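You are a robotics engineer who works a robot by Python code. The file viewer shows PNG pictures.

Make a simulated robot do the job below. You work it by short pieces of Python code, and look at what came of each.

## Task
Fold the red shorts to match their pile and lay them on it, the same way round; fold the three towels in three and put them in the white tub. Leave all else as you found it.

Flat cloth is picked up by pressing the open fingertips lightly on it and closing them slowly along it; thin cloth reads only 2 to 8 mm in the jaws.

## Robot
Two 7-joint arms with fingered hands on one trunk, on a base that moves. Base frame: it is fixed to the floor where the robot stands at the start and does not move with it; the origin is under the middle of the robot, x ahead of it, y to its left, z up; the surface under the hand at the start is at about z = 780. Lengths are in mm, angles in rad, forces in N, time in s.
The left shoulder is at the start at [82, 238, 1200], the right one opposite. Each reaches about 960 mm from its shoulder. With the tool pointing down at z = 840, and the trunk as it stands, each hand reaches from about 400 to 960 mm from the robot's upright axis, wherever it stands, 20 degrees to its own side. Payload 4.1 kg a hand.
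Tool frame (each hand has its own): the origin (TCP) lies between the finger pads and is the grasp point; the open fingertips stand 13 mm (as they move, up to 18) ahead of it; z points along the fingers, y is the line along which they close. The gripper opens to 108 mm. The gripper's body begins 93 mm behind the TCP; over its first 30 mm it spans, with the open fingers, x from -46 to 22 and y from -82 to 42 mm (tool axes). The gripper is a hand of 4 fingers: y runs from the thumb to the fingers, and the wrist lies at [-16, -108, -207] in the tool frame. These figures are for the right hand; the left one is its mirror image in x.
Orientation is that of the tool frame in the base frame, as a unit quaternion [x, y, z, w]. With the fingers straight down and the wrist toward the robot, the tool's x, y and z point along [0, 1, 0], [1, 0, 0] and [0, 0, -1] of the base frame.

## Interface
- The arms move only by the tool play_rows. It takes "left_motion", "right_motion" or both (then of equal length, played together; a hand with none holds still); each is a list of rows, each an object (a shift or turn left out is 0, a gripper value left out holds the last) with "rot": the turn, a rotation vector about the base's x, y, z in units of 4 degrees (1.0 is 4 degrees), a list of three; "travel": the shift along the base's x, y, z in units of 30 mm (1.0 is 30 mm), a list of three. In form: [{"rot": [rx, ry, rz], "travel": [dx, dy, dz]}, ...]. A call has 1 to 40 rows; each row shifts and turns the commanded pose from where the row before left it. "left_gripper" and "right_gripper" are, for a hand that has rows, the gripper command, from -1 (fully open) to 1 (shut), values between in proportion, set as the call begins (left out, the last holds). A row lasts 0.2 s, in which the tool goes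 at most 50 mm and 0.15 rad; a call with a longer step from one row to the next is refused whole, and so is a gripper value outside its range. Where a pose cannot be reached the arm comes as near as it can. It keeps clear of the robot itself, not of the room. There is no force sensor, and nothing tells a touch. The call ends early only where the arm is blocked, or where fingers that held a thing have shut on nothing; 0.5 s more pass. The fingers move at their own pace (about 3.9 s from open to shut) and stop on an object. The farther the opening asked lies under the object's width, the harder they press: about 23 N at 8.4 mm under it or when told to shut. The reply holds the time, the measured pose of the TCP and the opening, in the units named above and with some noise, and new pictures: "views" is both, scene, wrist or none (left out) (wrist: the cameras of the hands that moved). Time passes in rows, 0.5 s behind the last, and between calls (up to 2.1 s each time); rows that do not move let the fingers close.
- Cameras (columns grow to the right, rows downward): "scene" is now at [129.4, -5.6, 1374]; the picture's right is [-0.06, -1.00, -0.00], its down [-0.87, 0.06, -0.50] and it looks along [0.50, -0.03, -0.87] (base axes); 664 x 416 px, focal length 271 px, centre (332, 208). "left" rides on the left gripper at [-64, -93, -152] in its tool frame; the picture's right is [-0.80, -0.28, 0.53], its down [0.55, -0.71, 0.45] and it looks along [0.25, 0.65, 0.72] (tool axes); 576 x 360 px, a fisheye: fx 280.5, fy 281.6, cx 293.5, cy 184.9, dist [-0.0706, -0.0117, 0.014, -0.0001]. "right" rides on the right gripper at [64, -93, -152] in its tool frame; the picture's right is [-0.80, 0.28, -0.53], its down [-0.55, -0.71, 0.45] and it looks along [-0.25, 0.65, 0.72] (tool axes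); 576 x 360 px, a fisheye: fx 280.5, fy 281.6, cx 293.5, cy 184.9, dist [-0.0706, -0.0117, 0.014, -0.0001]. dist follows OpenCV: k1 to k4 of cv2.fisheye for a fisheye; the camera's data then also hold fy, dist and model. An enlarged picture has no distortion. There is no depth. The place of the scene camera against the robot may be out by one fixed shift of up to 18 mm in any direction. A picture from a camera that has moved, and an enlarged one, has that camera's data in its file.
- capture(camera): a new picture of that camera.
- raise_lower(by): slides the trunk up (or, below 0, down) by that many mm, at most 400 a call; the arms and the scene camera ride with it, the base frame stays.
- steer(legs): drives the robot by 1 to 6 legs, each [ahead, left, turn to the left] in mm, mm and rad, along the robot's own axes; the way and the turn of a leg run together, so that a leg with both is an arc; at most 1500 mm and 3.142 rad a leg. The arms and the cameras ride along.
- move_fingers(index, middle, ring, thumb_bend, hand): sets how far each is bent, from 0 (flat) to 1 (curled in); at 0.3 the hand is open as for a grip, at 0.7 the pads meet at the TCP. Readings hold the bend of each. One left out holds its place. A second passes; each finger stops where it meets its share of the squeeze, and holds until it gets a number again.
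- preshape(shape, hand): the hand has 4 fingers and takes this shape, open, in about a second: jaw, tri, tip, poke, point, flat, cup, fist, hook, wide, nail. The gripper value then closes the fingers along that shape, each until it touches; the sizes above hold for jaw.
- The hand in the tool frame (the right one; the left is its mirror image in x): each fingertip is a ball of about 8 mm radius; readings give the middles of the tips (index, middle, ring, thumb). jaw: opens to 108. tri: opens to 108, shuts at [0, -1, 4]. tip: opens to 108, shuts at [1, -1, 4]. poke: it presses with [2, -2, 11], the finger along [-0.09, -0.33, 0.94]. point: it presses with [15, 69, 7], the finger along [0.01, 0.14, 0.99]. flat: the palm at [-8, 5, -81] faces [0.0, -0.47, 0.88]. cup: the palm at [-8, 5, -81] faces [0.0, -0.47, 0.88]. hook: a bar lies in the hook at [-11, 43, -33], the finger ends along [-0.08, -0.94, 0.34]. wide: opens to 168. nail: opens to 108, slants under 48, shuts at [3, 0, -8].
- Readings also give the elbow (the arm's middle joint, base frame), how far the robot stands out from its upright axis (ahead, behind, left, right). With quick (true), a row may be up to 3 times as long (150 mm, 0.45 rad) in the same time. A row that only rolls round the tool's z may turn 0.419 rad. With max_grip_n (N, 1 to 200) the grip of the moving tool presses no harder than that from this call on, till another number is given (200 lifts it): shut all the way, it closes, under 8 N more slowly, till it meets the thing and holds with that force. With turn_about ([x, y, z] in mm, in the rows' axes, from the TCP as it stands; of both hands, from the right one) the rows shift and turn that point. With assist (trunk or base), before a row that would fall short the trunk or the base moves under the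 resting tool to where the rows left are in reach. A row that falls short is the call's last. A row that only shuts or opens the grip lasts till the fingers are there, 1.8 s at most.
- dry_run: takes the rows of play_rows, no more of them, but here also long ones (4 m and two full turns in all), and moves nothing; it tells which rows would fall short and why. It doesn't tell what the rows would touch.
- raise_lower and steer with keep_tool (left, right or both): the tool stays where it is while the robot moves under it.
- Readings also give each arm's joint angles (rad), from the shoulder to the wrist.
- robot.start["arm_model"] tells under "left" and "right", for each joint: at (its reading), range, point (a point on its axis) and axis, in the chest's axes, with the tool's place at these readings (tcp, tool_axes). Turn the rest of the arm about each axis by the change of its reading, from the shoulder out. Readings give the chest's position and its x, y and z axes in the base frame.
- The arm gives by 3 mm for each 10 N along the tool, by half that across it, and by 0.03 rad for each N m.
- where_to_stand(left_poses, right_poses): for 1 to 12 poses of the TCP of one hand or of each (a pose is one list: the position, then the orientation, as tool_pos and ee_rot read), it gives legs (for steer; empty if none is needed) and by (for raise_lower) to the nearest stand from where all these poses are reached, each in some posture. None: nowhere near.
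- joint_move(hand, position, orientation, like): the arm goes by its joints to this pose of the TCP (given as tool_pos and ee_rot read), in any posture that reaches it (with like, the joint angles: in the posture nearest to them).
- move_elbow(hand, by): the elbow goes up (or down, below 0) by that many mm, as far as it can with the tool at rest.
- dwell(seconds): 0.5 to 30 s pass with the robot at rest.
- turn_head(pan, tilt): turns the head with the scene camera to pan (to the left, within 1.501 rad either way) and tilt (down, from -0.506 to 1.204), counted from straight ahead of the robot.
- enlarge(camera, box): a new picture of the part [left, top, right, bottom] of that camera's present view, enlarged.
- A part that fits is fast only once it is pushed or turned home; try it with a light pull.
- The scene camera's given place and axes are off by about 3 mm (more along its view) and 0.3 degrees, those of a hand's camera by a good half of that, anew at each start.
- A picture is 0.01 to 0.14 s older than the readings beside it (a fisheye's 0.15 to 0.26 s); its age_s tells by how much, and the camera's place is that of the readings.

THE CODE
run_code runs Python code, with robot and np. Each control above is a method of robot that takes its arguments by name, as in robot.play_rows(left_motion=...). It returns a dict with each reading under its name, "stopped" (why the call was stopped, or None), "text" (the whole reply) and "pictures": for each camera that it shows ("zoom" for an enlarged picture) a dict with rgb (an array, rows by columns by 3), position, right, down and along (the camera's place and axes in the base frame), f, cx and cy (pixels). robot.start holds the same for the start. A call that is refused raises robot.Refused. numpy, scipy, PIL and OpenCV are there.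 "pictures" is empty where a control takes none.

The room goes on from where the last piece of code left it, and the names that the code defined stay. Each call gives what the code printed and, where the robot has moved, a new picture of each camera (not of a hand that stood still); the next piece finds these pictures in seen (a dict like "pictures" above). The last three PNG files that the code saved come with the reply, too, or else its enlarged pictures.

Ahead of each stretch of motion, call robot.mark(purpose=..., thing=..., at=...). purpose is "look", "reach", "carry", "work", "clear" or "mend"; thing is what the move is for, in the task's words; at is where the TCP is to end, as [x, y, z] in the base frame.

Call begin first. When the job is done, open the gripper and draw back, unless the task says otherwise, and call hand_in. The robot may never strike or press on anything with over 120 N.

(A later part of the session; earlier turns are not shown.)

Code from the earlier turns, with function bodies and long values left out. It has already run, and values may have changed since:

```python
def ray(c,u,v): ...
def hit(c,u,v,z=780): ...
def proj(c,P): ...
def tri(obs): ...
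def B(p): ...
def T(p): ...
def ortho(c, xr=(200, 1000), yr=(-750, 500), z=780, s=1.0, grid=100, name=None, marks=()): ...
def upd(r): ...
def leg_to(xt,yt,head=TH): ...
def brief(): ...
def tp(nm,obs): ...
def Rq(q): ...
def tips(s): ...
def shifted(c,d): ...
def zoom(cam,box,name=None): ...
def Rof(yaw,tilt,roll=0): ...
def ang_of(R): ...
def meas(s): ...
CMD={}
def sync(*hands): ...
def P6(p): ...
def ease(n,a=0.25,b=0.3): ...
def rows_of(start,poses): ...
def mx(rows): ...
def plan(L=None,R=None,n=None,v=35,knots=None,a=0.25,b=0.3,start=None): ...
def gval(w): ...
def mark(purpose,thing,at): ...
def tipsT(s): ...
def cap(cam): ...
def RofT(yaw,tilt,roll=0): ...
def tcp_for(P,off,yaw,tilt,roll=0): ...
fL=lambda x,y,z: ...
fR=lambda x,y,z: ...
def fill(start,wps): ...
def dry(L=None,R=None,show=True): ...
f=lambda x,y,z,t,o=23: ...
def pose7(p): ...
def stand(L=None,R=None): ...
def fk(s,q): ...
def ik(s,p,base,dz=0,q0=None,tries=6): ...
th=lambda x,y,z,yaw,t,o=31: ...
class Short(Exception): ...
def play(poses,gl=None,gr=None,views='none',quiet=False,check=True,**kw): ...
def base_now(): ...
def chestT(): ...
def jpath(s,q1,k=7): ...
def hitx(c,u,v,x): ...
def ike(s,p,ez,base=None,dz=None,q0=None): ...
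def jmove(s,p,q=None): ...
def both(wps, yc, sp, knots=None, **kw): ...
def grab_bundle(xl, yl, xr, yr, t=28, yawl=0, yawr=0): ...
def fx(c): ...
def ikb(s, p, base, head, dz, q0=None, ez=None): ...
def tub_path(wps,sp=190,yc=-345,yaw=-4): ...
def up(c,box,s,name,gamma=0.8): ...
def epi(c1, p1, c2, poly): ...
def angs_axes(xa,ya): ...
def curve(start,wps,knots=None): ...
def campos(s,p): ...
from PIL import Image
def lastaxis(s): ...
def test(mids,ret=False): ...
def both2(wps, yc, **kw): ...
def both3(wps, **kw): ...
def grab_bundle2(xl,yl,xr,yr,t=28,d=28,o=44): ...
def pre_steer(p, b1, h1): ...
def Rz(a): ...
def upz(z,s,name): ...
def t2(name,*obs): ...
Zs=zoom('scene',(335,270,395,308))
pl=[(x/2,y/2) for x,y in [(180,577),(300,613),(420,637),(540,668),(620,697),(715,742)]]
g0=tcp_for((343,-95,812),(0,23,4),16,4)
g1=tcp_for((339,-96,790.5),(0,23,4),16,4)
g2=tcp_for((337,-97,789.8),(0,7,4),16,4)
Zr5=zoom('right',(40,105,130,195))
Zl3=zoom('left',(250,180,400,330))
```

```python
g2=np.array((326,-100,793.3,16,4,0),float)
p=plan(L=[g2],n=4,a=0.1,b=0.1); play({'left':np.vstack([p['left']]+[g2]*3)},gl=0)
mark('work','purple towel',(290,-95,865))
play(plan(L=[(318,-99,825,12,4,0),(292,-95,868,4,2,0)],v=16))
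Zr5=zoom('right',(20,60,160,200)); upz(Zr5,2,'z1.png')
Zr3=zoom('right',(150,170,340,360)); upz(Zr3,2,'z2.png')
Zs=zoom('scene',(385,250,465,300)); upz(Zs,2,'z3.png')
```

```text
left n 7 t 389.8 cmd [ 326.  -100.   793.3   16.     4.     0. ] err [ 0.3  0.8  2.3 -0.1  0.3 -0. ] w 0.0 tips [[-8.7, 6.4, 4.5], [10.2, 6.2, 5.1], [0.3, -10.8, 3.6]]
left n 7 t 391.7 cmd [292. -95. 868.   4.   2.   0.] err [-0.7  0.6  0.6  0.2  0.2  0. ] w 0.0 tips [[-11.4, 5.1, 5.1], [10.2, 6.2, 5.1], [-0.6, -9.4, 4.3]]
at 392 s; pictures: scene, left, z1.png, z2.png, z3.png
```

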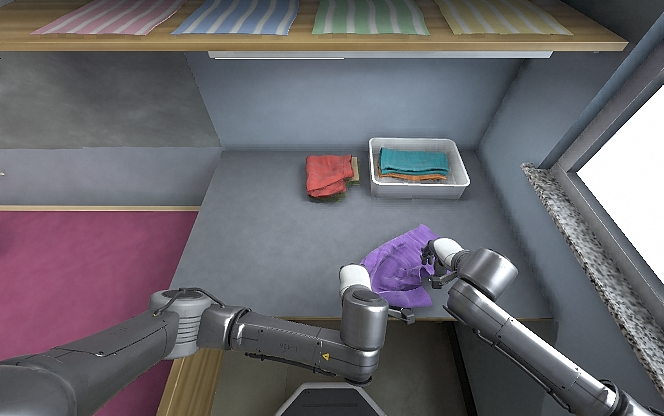

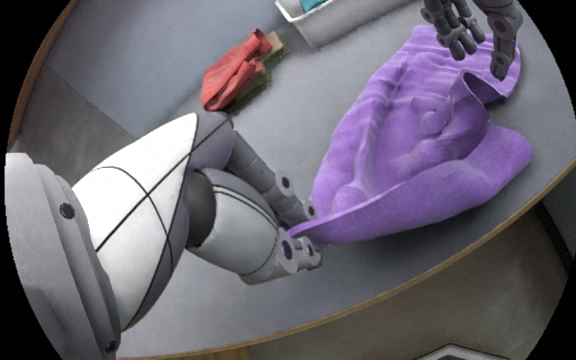

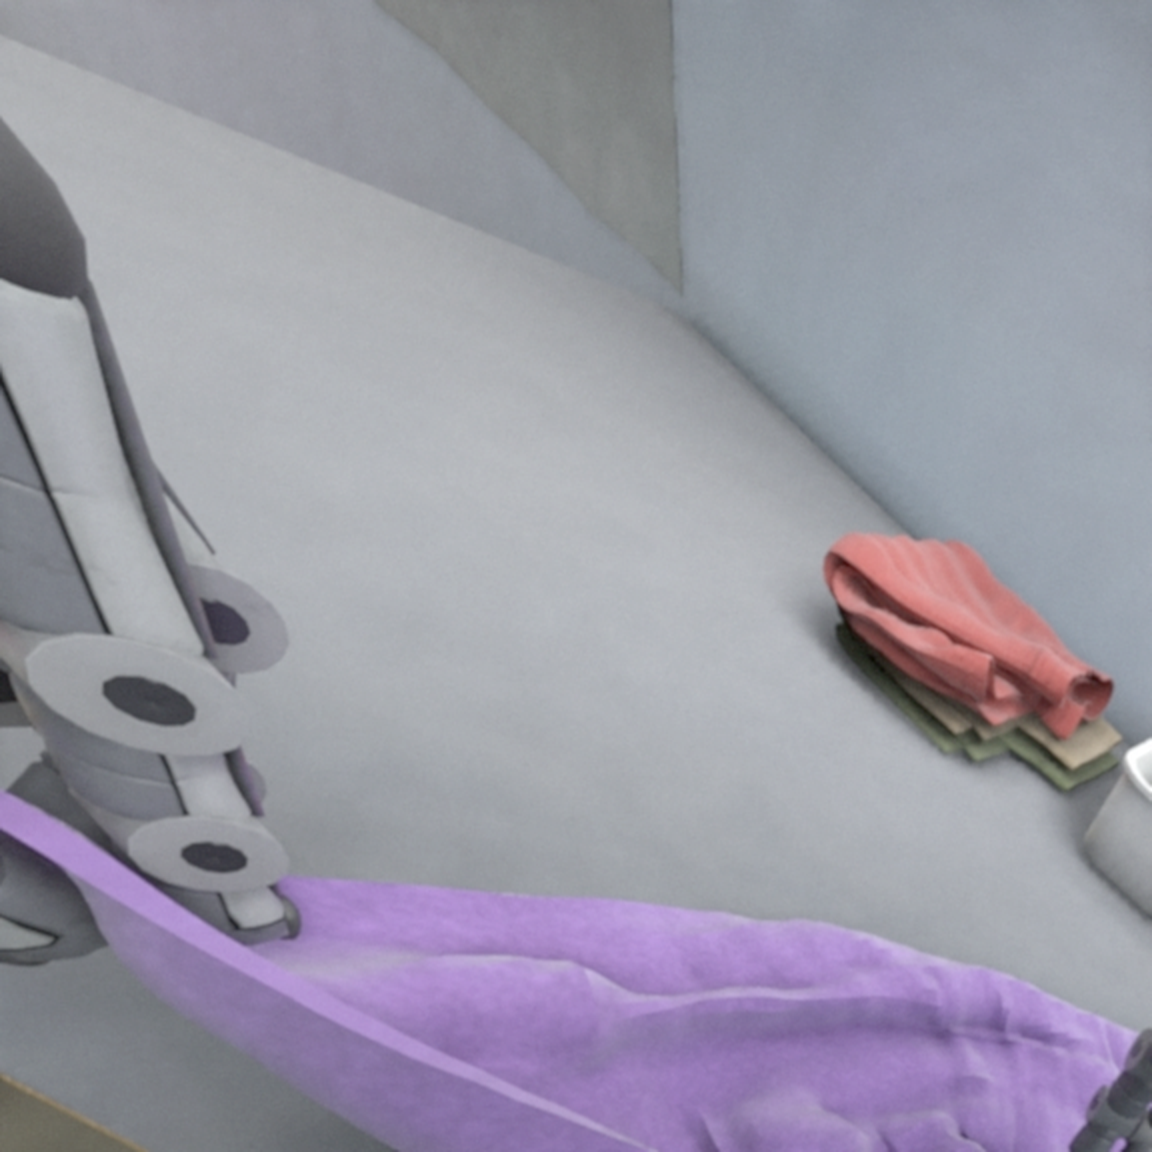

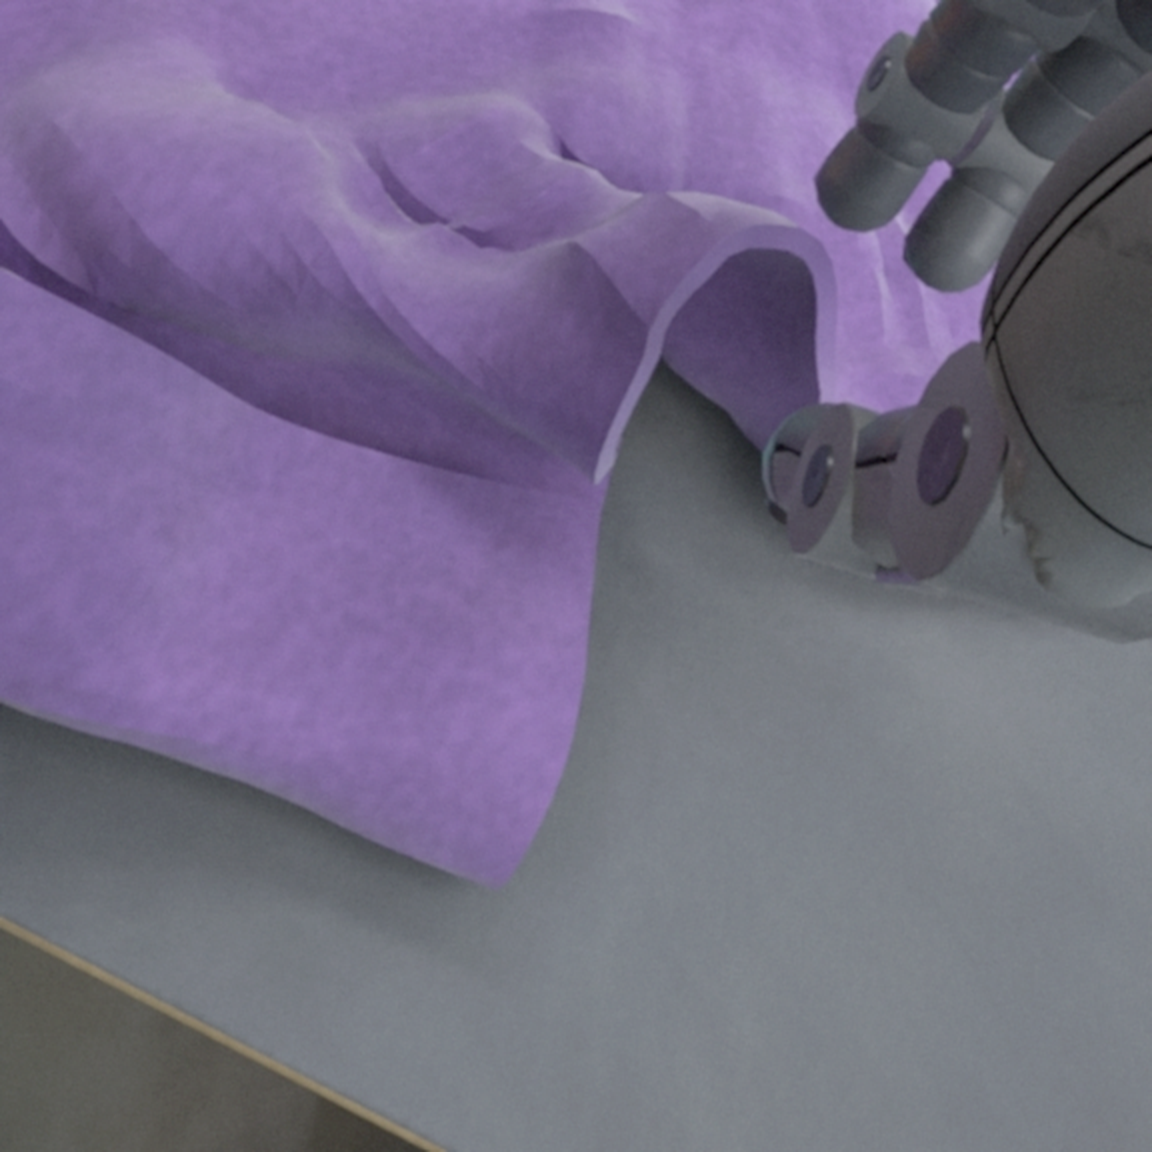

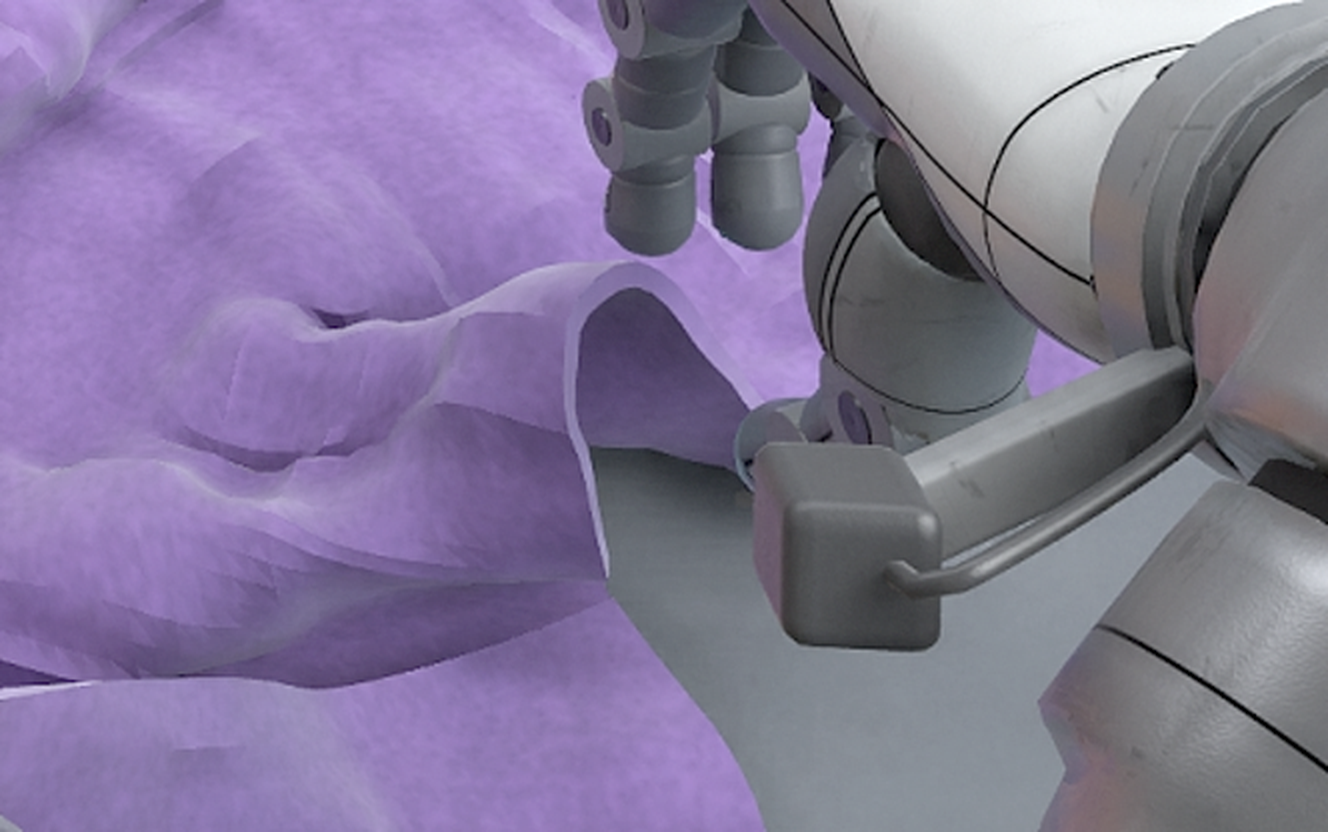

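```python
Zl4=zoom('left',(430,60,560,210)); upz(Zl4,2,'z2.png')
Zs2=zoom('scene',(390,270,450,312)); upz(Zs2,2,'z3.png')
t2('Bc',(Zr3,603,495),(Zs,610,592))
t2('ridge lip',(Zr3,598,480),(Zs,605,573))
t2('ridge top',(Zr3,575,243),(Zs,435,403))
t2('arch',(Zr3,660,330),(Zs,572,425))
```

```text
Bc [ 338.6 -287.7  805.8] [0.5 0.5]
ridge lip [ 335.3 -282.5  820.7] [1. 1.]
ridge top [ 365.5 -258.6  822.1] [0.6 0.6]
arch [ 355.6 -276.9  834.3] [1. 1.]
at 392 s; pictures: z2.png, z3.png
```

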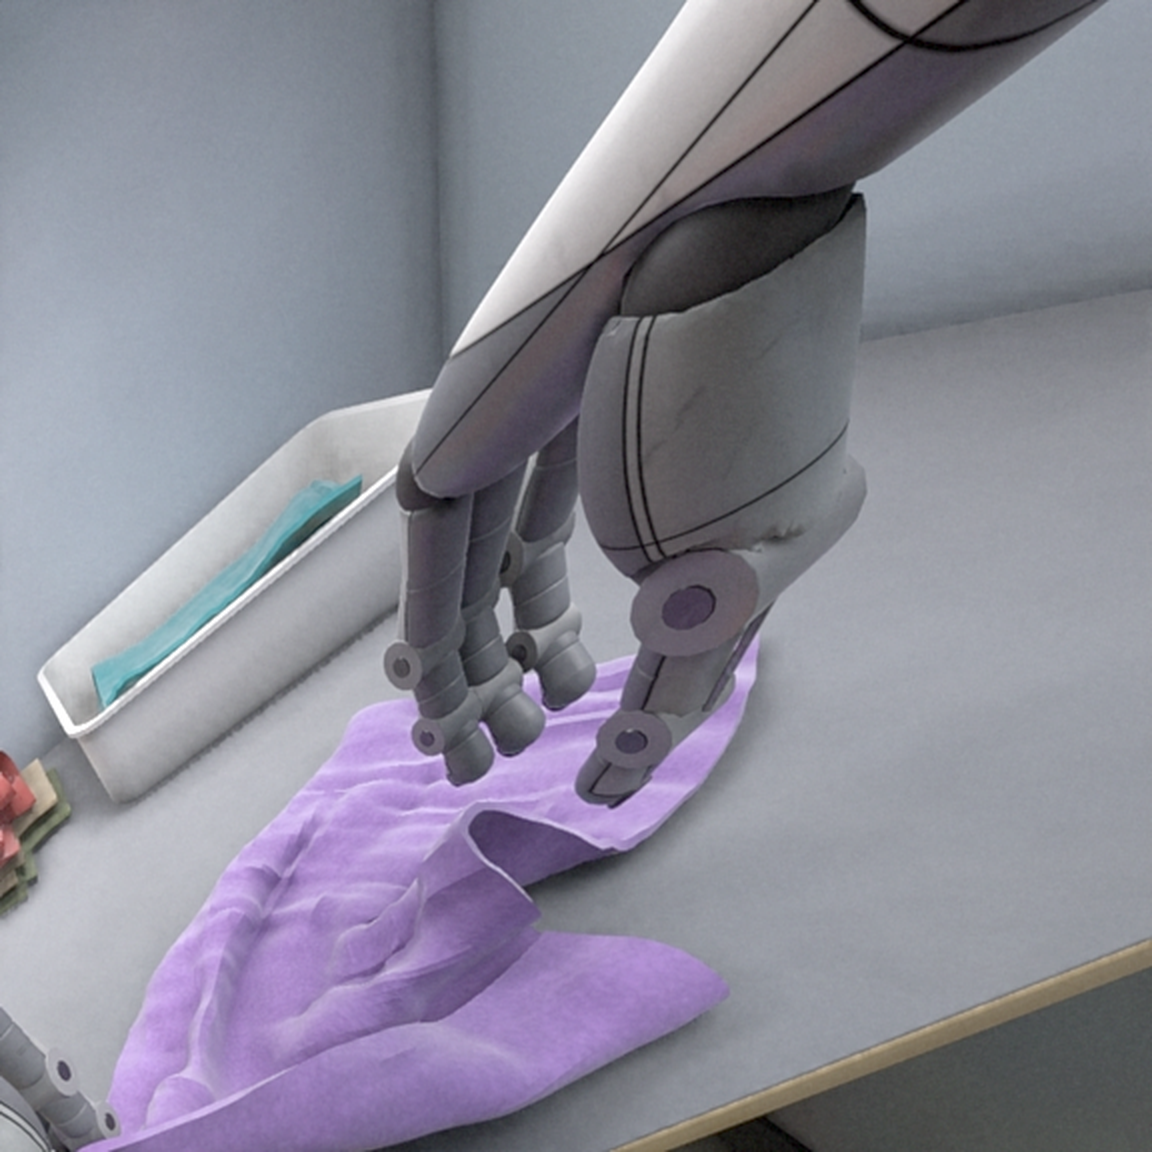

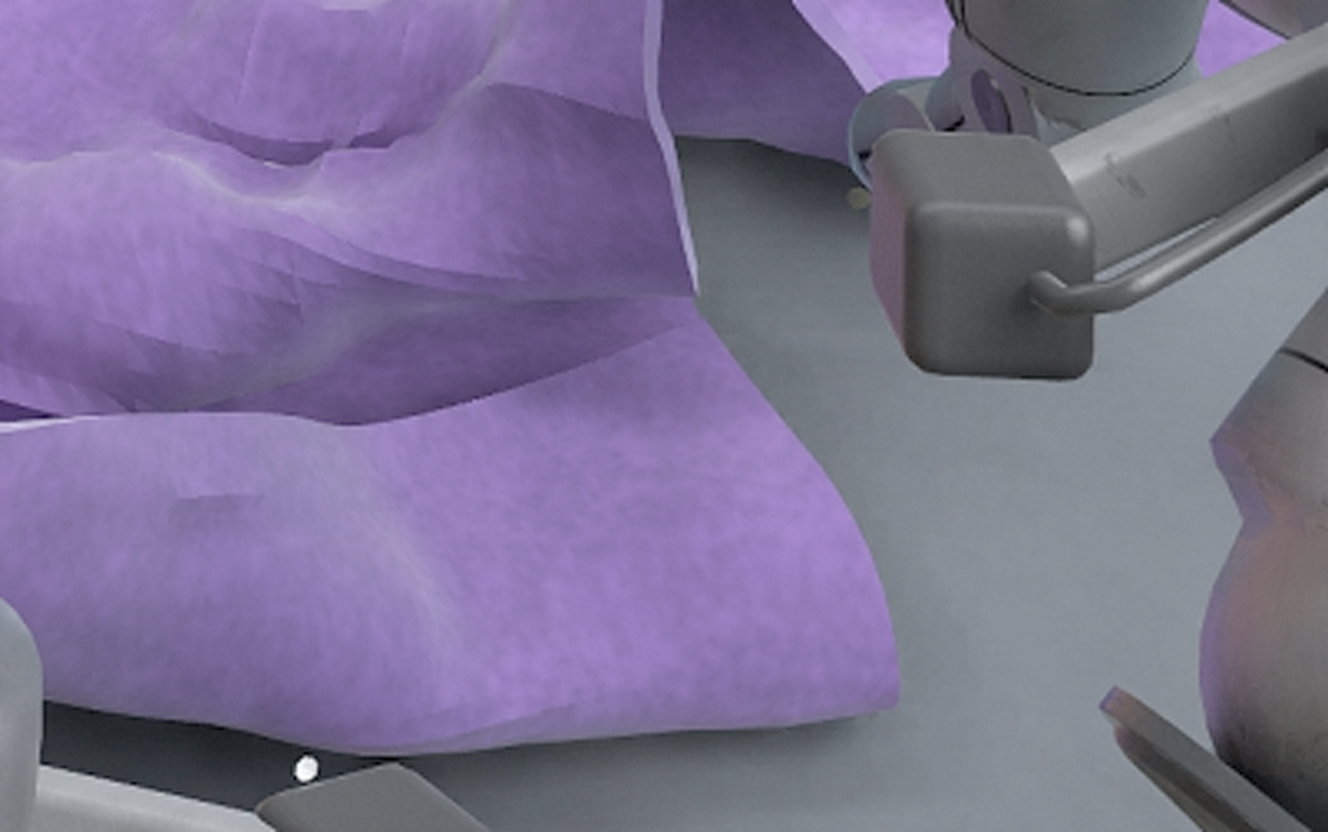

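```python
mark('work','purple towel',(315,-100,945))
play(plan(L=[(312,-100,945,0,6,0)],v=18))
cR=cap('right'); cL=cap('left')
Zr3=zoom('right',(100,170,320,360)); upz(Zr3,2,'z1.png')
Zl4=zoom('left',(330,100,560,330)); upz(Zl4,2,'z2.png')
Zs=zoom('scene',(370,255,460,315)); upz(Zs,2,'z3.png')
```

```text
left n 6 t 393.6 cmd [ 312. -100.  945.    0.    6.   -0.] err [-0.5  0.7  0.5  0.3 -0.2 -0.1] w 0.0 tips [[-11.4, 5.1, 5.1], [10.2, 6.2, 5.1], [-0.6, -9.4, 4.3]]
at 394 s; pictures: scene, left, z1.png, z2.png, z3.png
```

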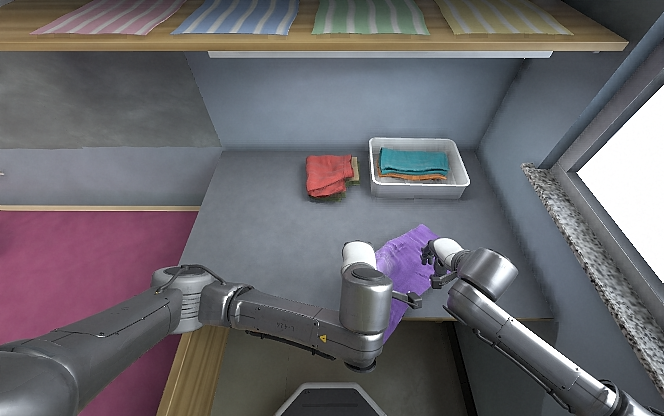

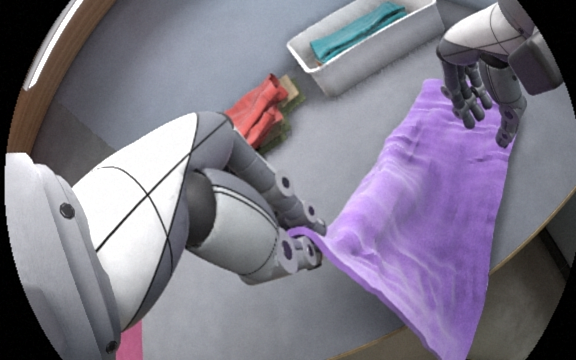

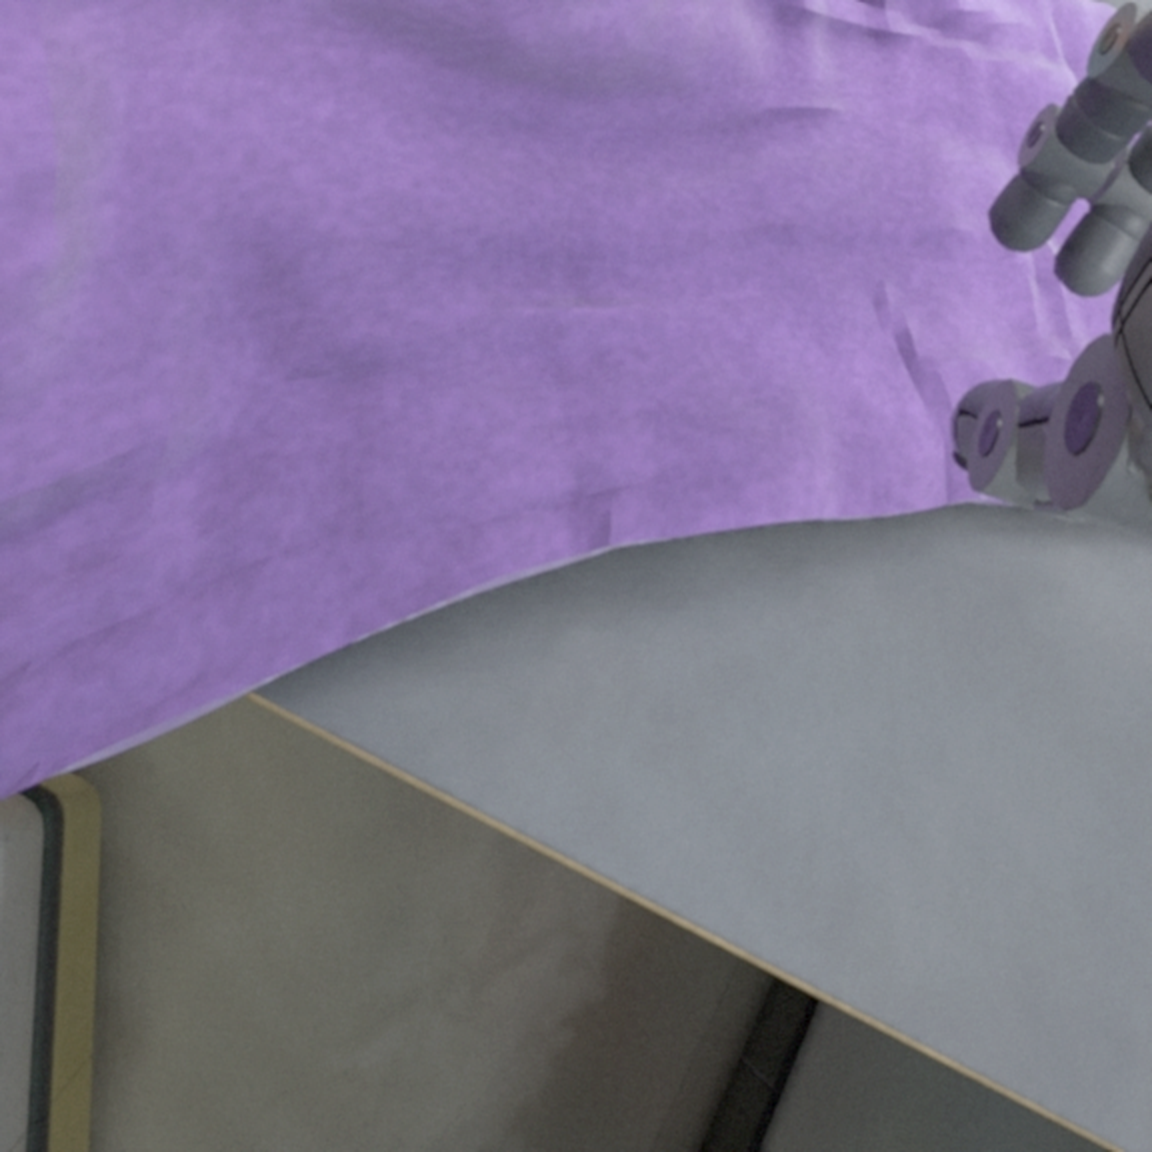

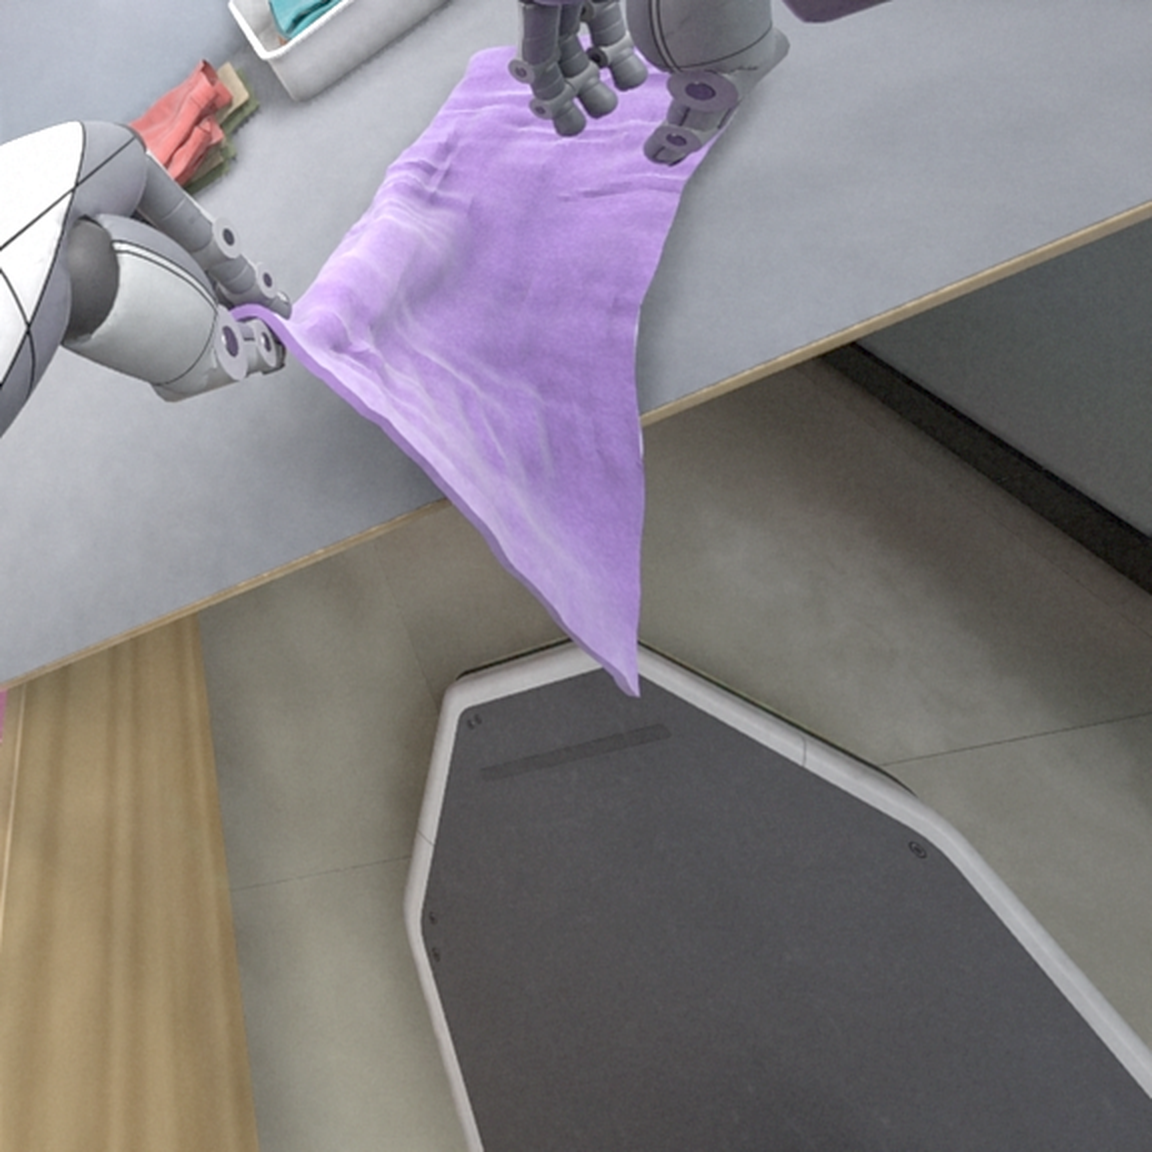

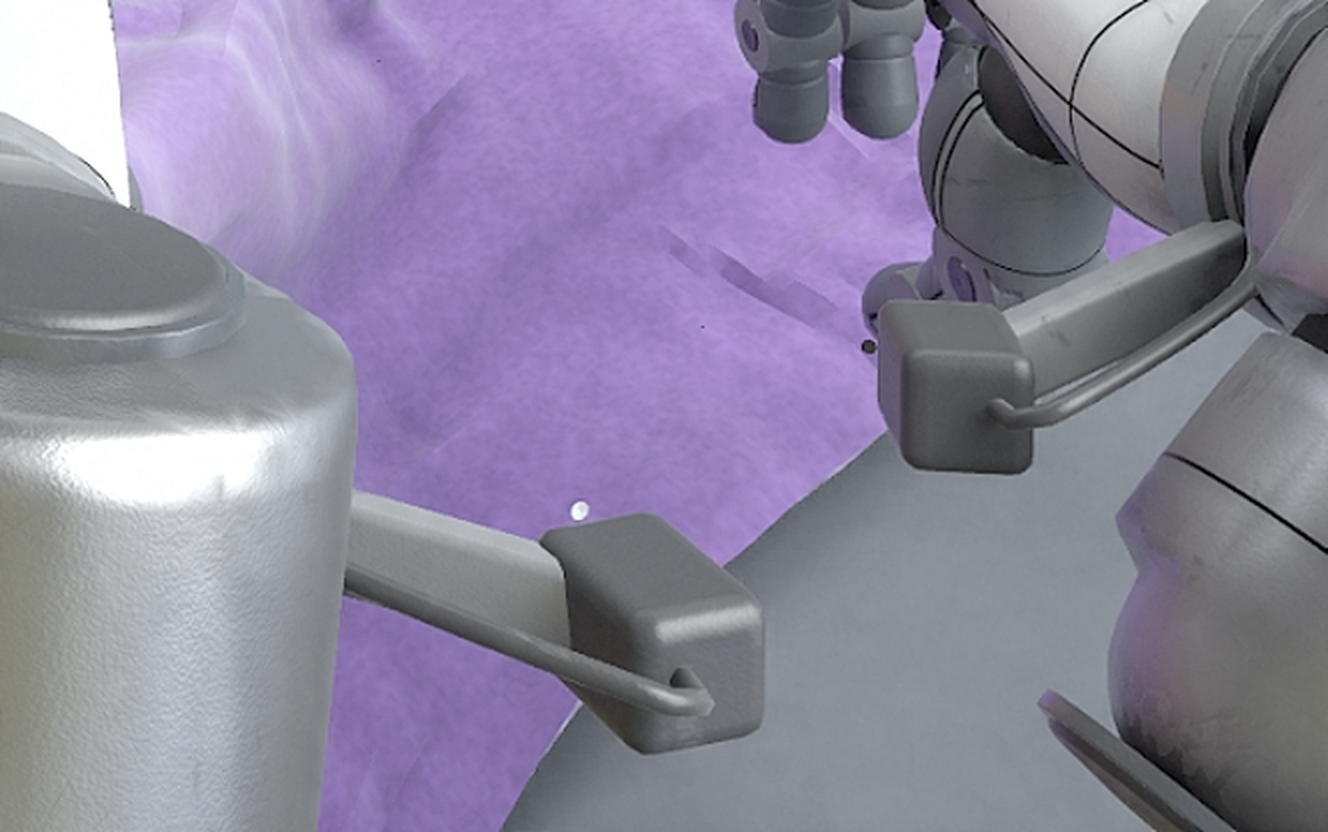

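```python
Zs=zoom('scene',(360,310,420,360)); upz(Zs,2,'z3.png')
Zr3=zoom('right',(20,200,180,360)); upz(Zr3,2,'z1.png')
for z in (760,780,800,820): print(z,T(hit(Zl4,636/2,693/2,z)).round())
```

```text
760 [ 167. -146.  760.]
780 [ 169. -147.  780.]
800 [ 172. -148.  800.]
820 [ 174. -150.  820.]
at 394 s; pictures: z3.png, z1.png
```

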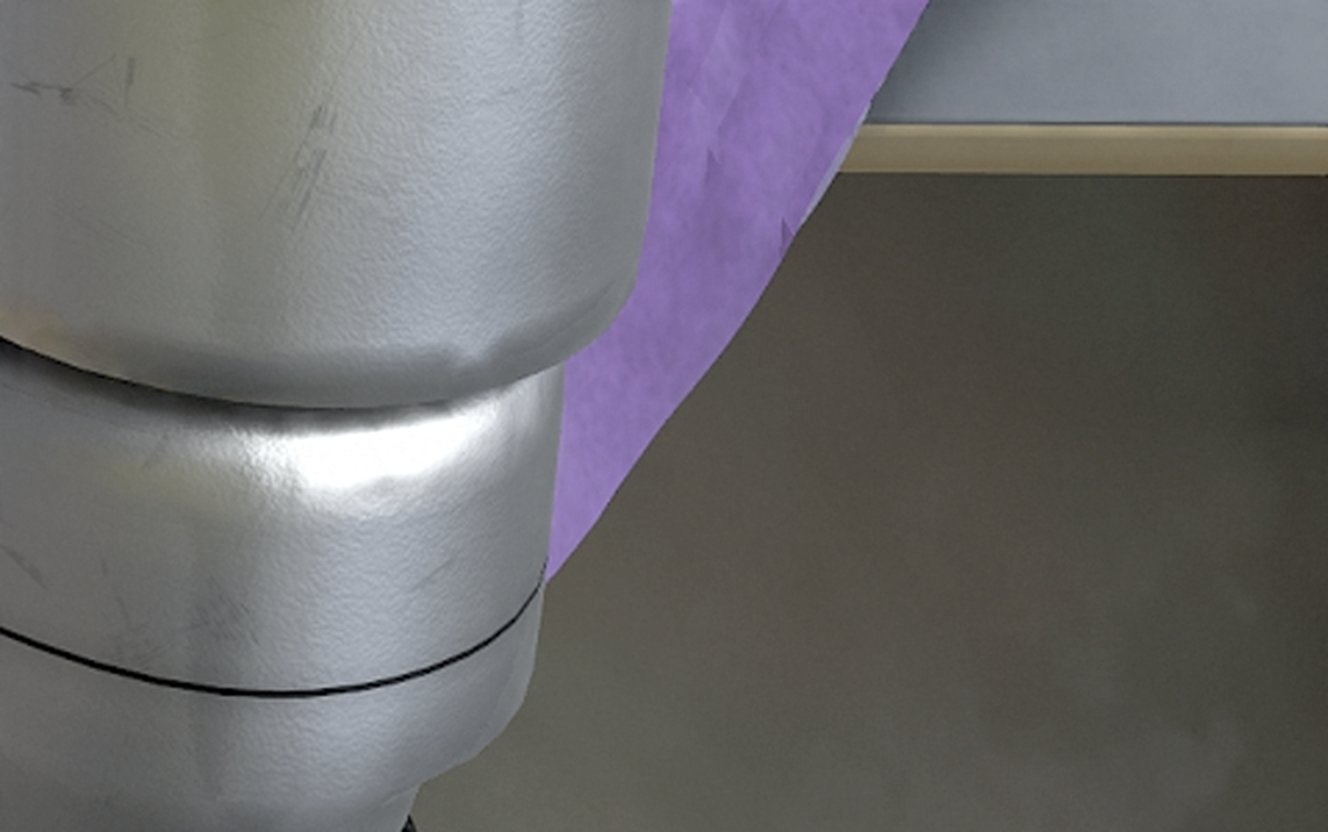

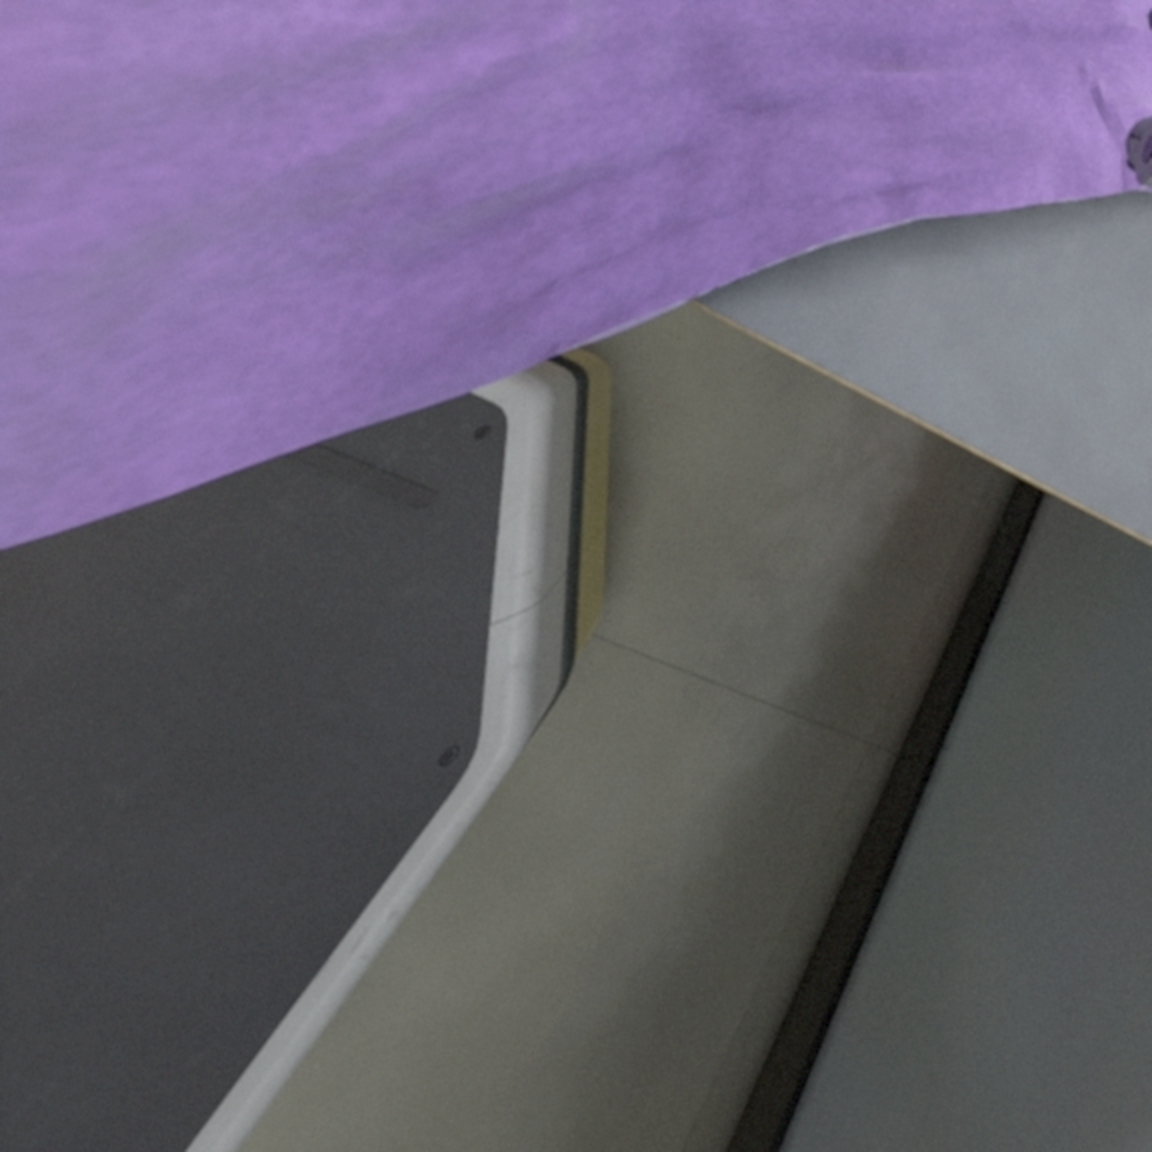

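```python
mark('work','purple towel',(470,35,900))
play(plan(L=[(385,-20,935,-12,6,0),(470,35,900,-25,6,0)],R=[(345,-265,872,-10,2,0),(330,-200,875,-30,5,0)],v=20),gr=34)
print(brief())
cR=cap('right'); cL=cap('left')
Zs=zoom('scene',(310,230,440,320)); upz(Zs,2,'z3.png')
Image.fromarray(cR['rgb']).resize((1152,720),Image.LANCZOS).save('r.png'); Image.fromarray(cL['rgb']).resize((1152,720),Image.LANCZOS).save('l.png')
```

```text
left n 15 t 398.7 cmd [470.  35. 900. -25.   6.   0.] err [-0.8  0.1  0.8  0.2 -0.  -0.1] w 0.0 tips [[-11.4, 5.1, 5.1], [10.2, 6.2, 5.1], [-0.6, -9.4, 4.3]]
right n 15 t 398.7 cmd [ 330. -200.  875.  -30.    5.   -0.] err [-0.4  0.2  0.6  0.2 -0.2 -0. ] w 33.2 tips [[8.1, 24.8, 4.1], [-10.8, 25.4, 4.6], [-2.5, -24.4, 2.8]]
t 398.7 stopped None base(T) [-110.  -22.] head -0.001 chest z 1354.7
left T [469.2  35.1 900.8] w 0.0 elbow [ 236.  415. 1158.] q [0.785, 0.726, -1.436, 1.92, 0.124, -0.986, 1.312]
right T [ 329.6 -199.8  875.6] w 33.2 elbow [ -55. -333.  978.] q [-0.105, 0.244, -0.742, 2.075, -0.583, -1.583, 1.192]
None
at 399 s; pictures: scene, right, left, z3.png, r.png, l.png
```

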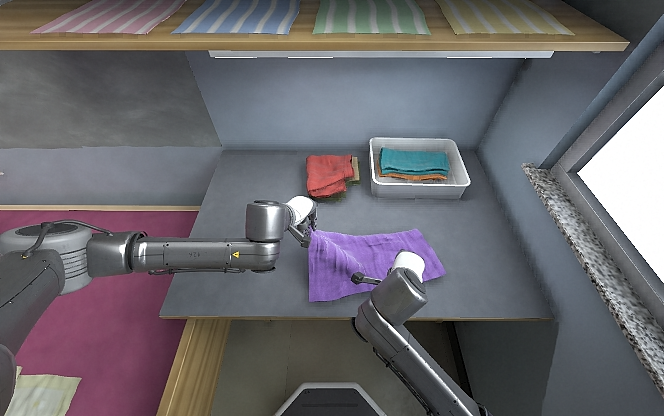

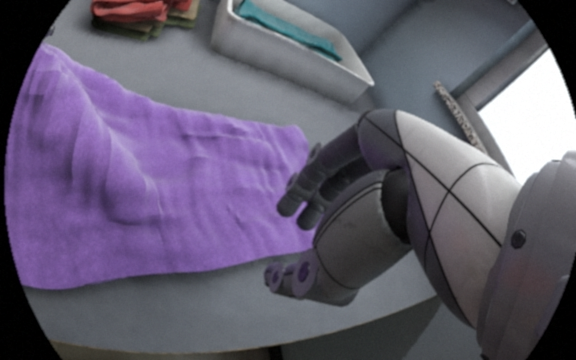

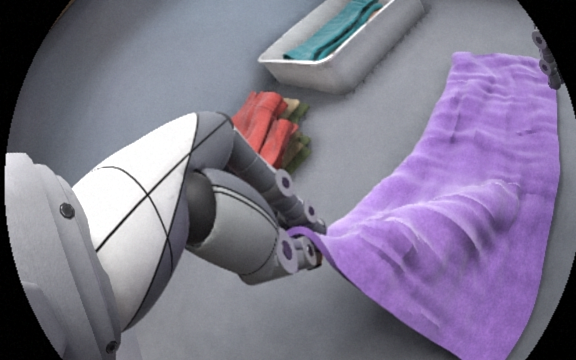

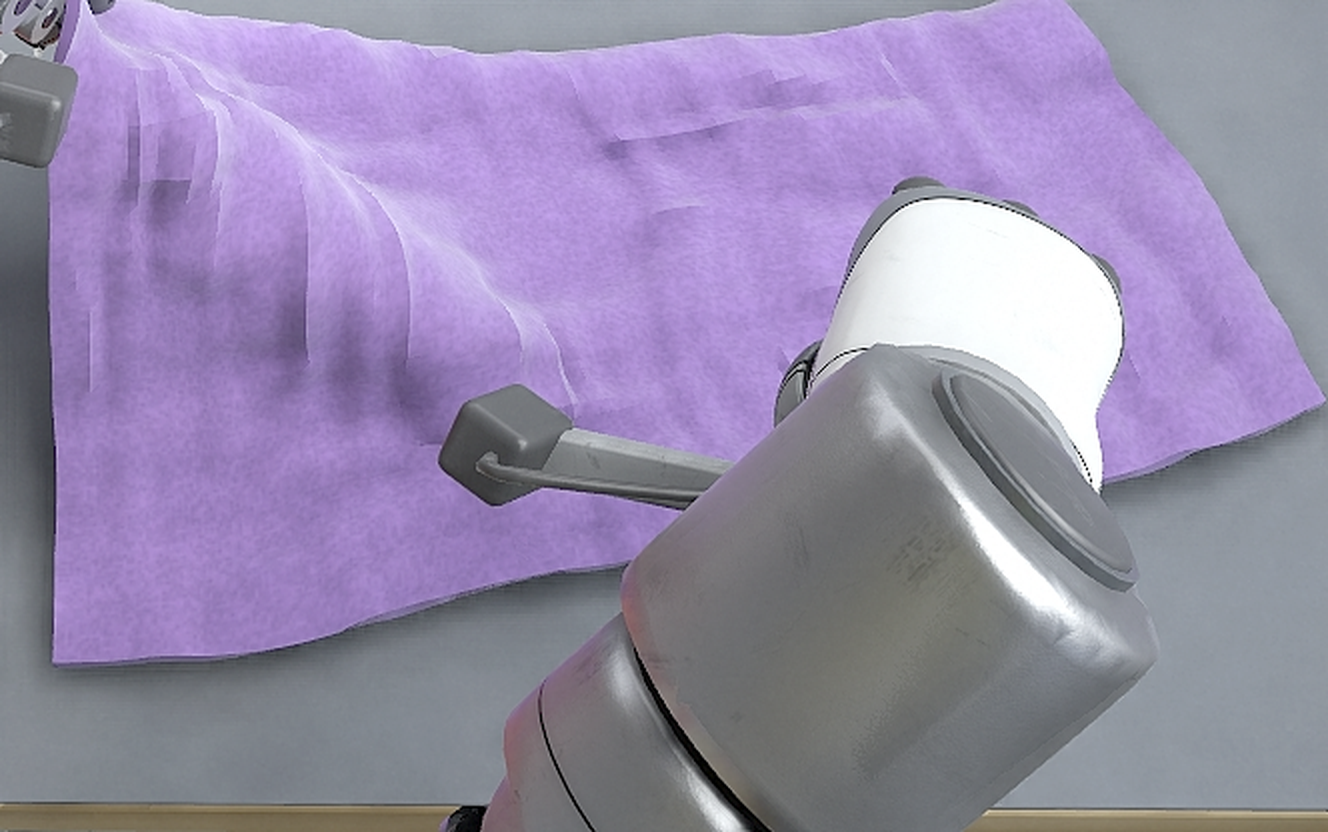

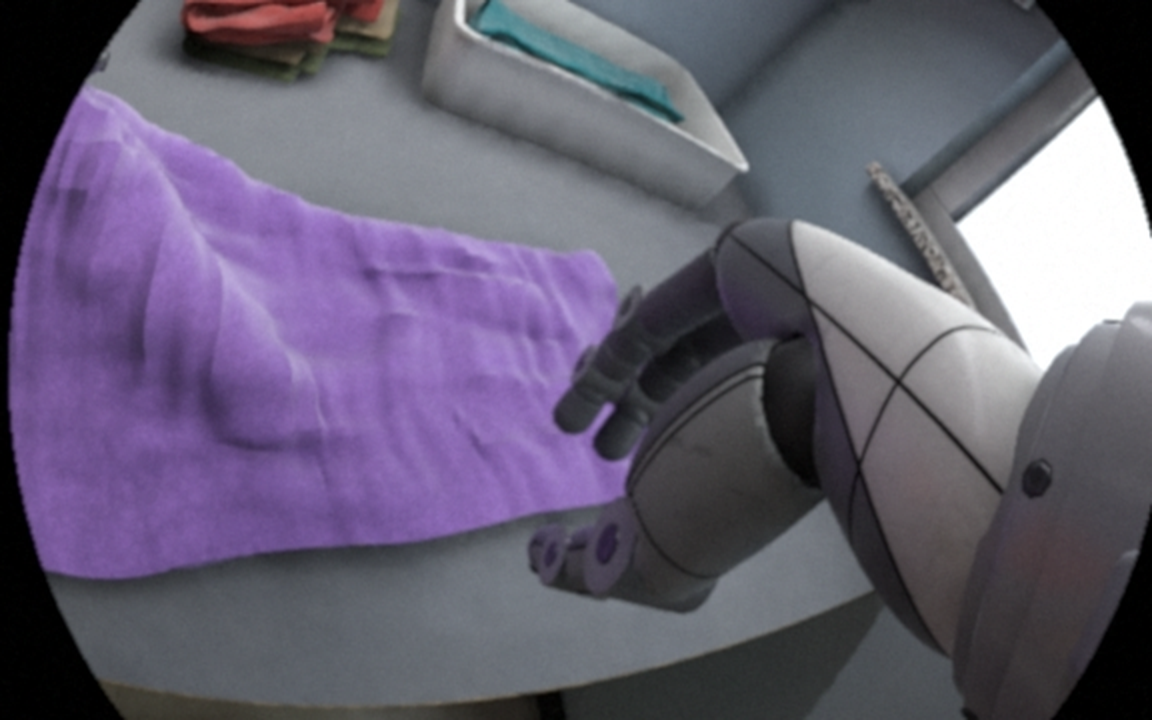

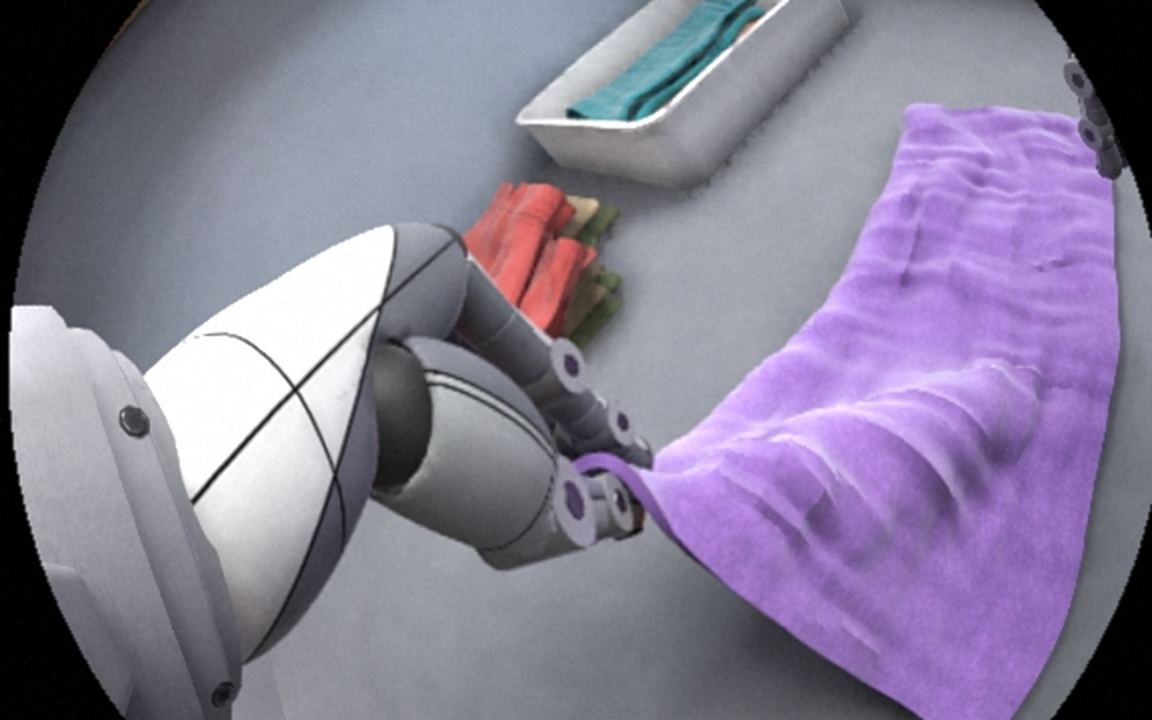

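```python
for u,v,z in [(53,662,787),(55,560,788),(54,440,795),(170,657,787),(300,640,787),(1325,398,787)]: print((u,v),T(hit(Zs,u/2,v/2,z)).round())
for yaw in (-45,-60,-70):
    gB=(325,18,792.5,yaw,6,0)
    P=plan(L=[(470,38,898,-45,6,0),(470,40,895,-55,6,0),(470,40,895,-55,6,0)],R=[(326,-80,865,yaw*0.8,6,0),(325,14,830,yaw,6,0),gB],v=26,b=.4)
    print(yaw,len(P['left']),robot.dry_run(left_motion=rows_of(CMD['left'],P['left']),right_motion=rows_of(CMD['right'],P['right']))['text'].split('\n')[0][:250])
    print(ike('right',gB,1000))
```

```text
(53, 662) [300.  32. 787.]
(55, 560) [331.  33. 788.]
(54, 440) [367.  35. 795.]
(170, 657) [301.  -3. 787.]
(300, 640) [306. -43. 787.]
(1325, 398) [ 386. -374.  787.]
-45 16 every row is in reach
(np.float64(9.119175402333177e-05), array([ 0.37, -0.01, -1.34,  1.43, -0.28, -1.93,  2.1 ]), array([ 107.98, -218.17,  999.91]), array([222.16,  97.87, 987.01]))
-60 17 right hand would fall short: row 11, 12, 13 (row 11: the arm would meet the robot's body; short by 20.0 mm and 0.035 rad; another posture of the arm reaches the last pose; with assist the robot looks for a place from which the rows are in reach)
(np.float64(0.002113188341097528), array([ 0.27, -0.17, -1.13,  1.26, -0.45, -1.97,  2.13]), array([  71.76, -164.33,  998.34]), array([246.34, 121.76, 987.01]))
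-70 17 right hand would fall short: row 10, 11, 12, 13 (row 10: the arm would meet the robot's body; short by 23.0 mm and 0.052 rad; the last pose is in reach with the trunk moved by 50.0 mm; with assist the robot looks for a place from which the rows are i
(np.float64(0.012655106045022499), array([ 0.22, -0.28, -0.96,  1.15, -0.57, -1.97,  2.17]), array([  55.21, -125.74, 1006.6 ]), array([265.54, 133.83, 987.01]))
at 399 s; pictures: scene
```

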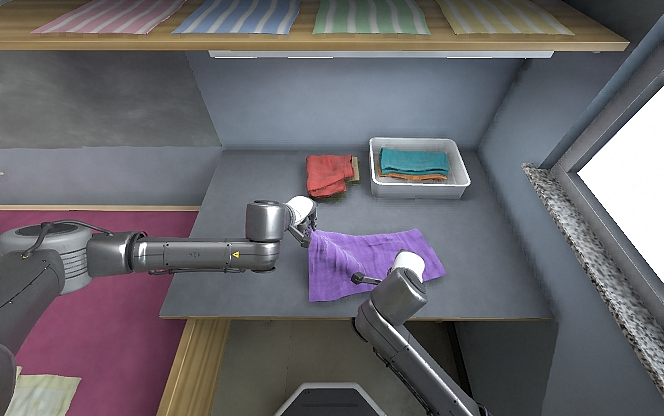

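```python
for yaw in (-54,-50,-46):
    gB=np.array((322,21,792.5,yaw,6,0),float)
    P=plan(L=[(470,38,898,-38,6,0),(470,40,895,-45,6,0),(470,40,895,-45,6,0)],R=[(326,-80,865,yaw*0.8,6,0),(322,17,826,yaw,6,0),gB],v=26,b=.45)
    d=robot.dry_run(left_motion=rows_of(CMD['left'],P['left']),right_motion=rows_of(CMD['right'],P['right']))['text']
    print(yaw,d.split('\n')[0][:200])
    if 'every row' in d: break
mark('reach','purple towel',gB)
play(P,gr=38)
print(brief(),tipsT('right').round())
Zr3=zoom('right',(190,170,360,340)); upz(Zr3,2,'z1.png')
```

```text
-54 every row is in reach
left n 17 t 404.0 cmd [470.  40. 895. -45.   6.   0.] err [-1.1  0.3  1.3  0.1  0.1 -0.2] w 0.0 tips [[-11.2, 3.4, 5.0], [8.2, 5.0, 5.8], [-0.4, -10.5, 4.8]]
right n 17 t 404.0 cmd [322.   21.  792.5 -54.    6.    0. ] err [-0.7  0.9  3.3  0.2 -0.3  0. ] w 38.0 tips [[8.6, 27.0, 3.9], [-10.9, 27.2, 5.0], [-1.1, -26.2, 3.3]]
t 404.0 stopped None base(T) [-110.  -22.] head -0.001 chest z 1355.7
left T [468.9  40.3 896.3] w 0.0 elbow [ 249.  434. 1200.] q [0.885, 0.812, -1.541, 1.871, 0.262, -0.623, 1.054]
right T [321.3  21.9 795.8] w 38.0 elbow [ 275. -197. 1125.] q [0.972, 0.037, -1.878, 1.583, 0.721, -1.923, 2.943]
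None [[344.   5. 795.]
 [329.  -7. 794.]
 [314. -17. 800.]
 [305.  42. 790.]]
at 404 s; pictures: scene, right, left, z1.png
```

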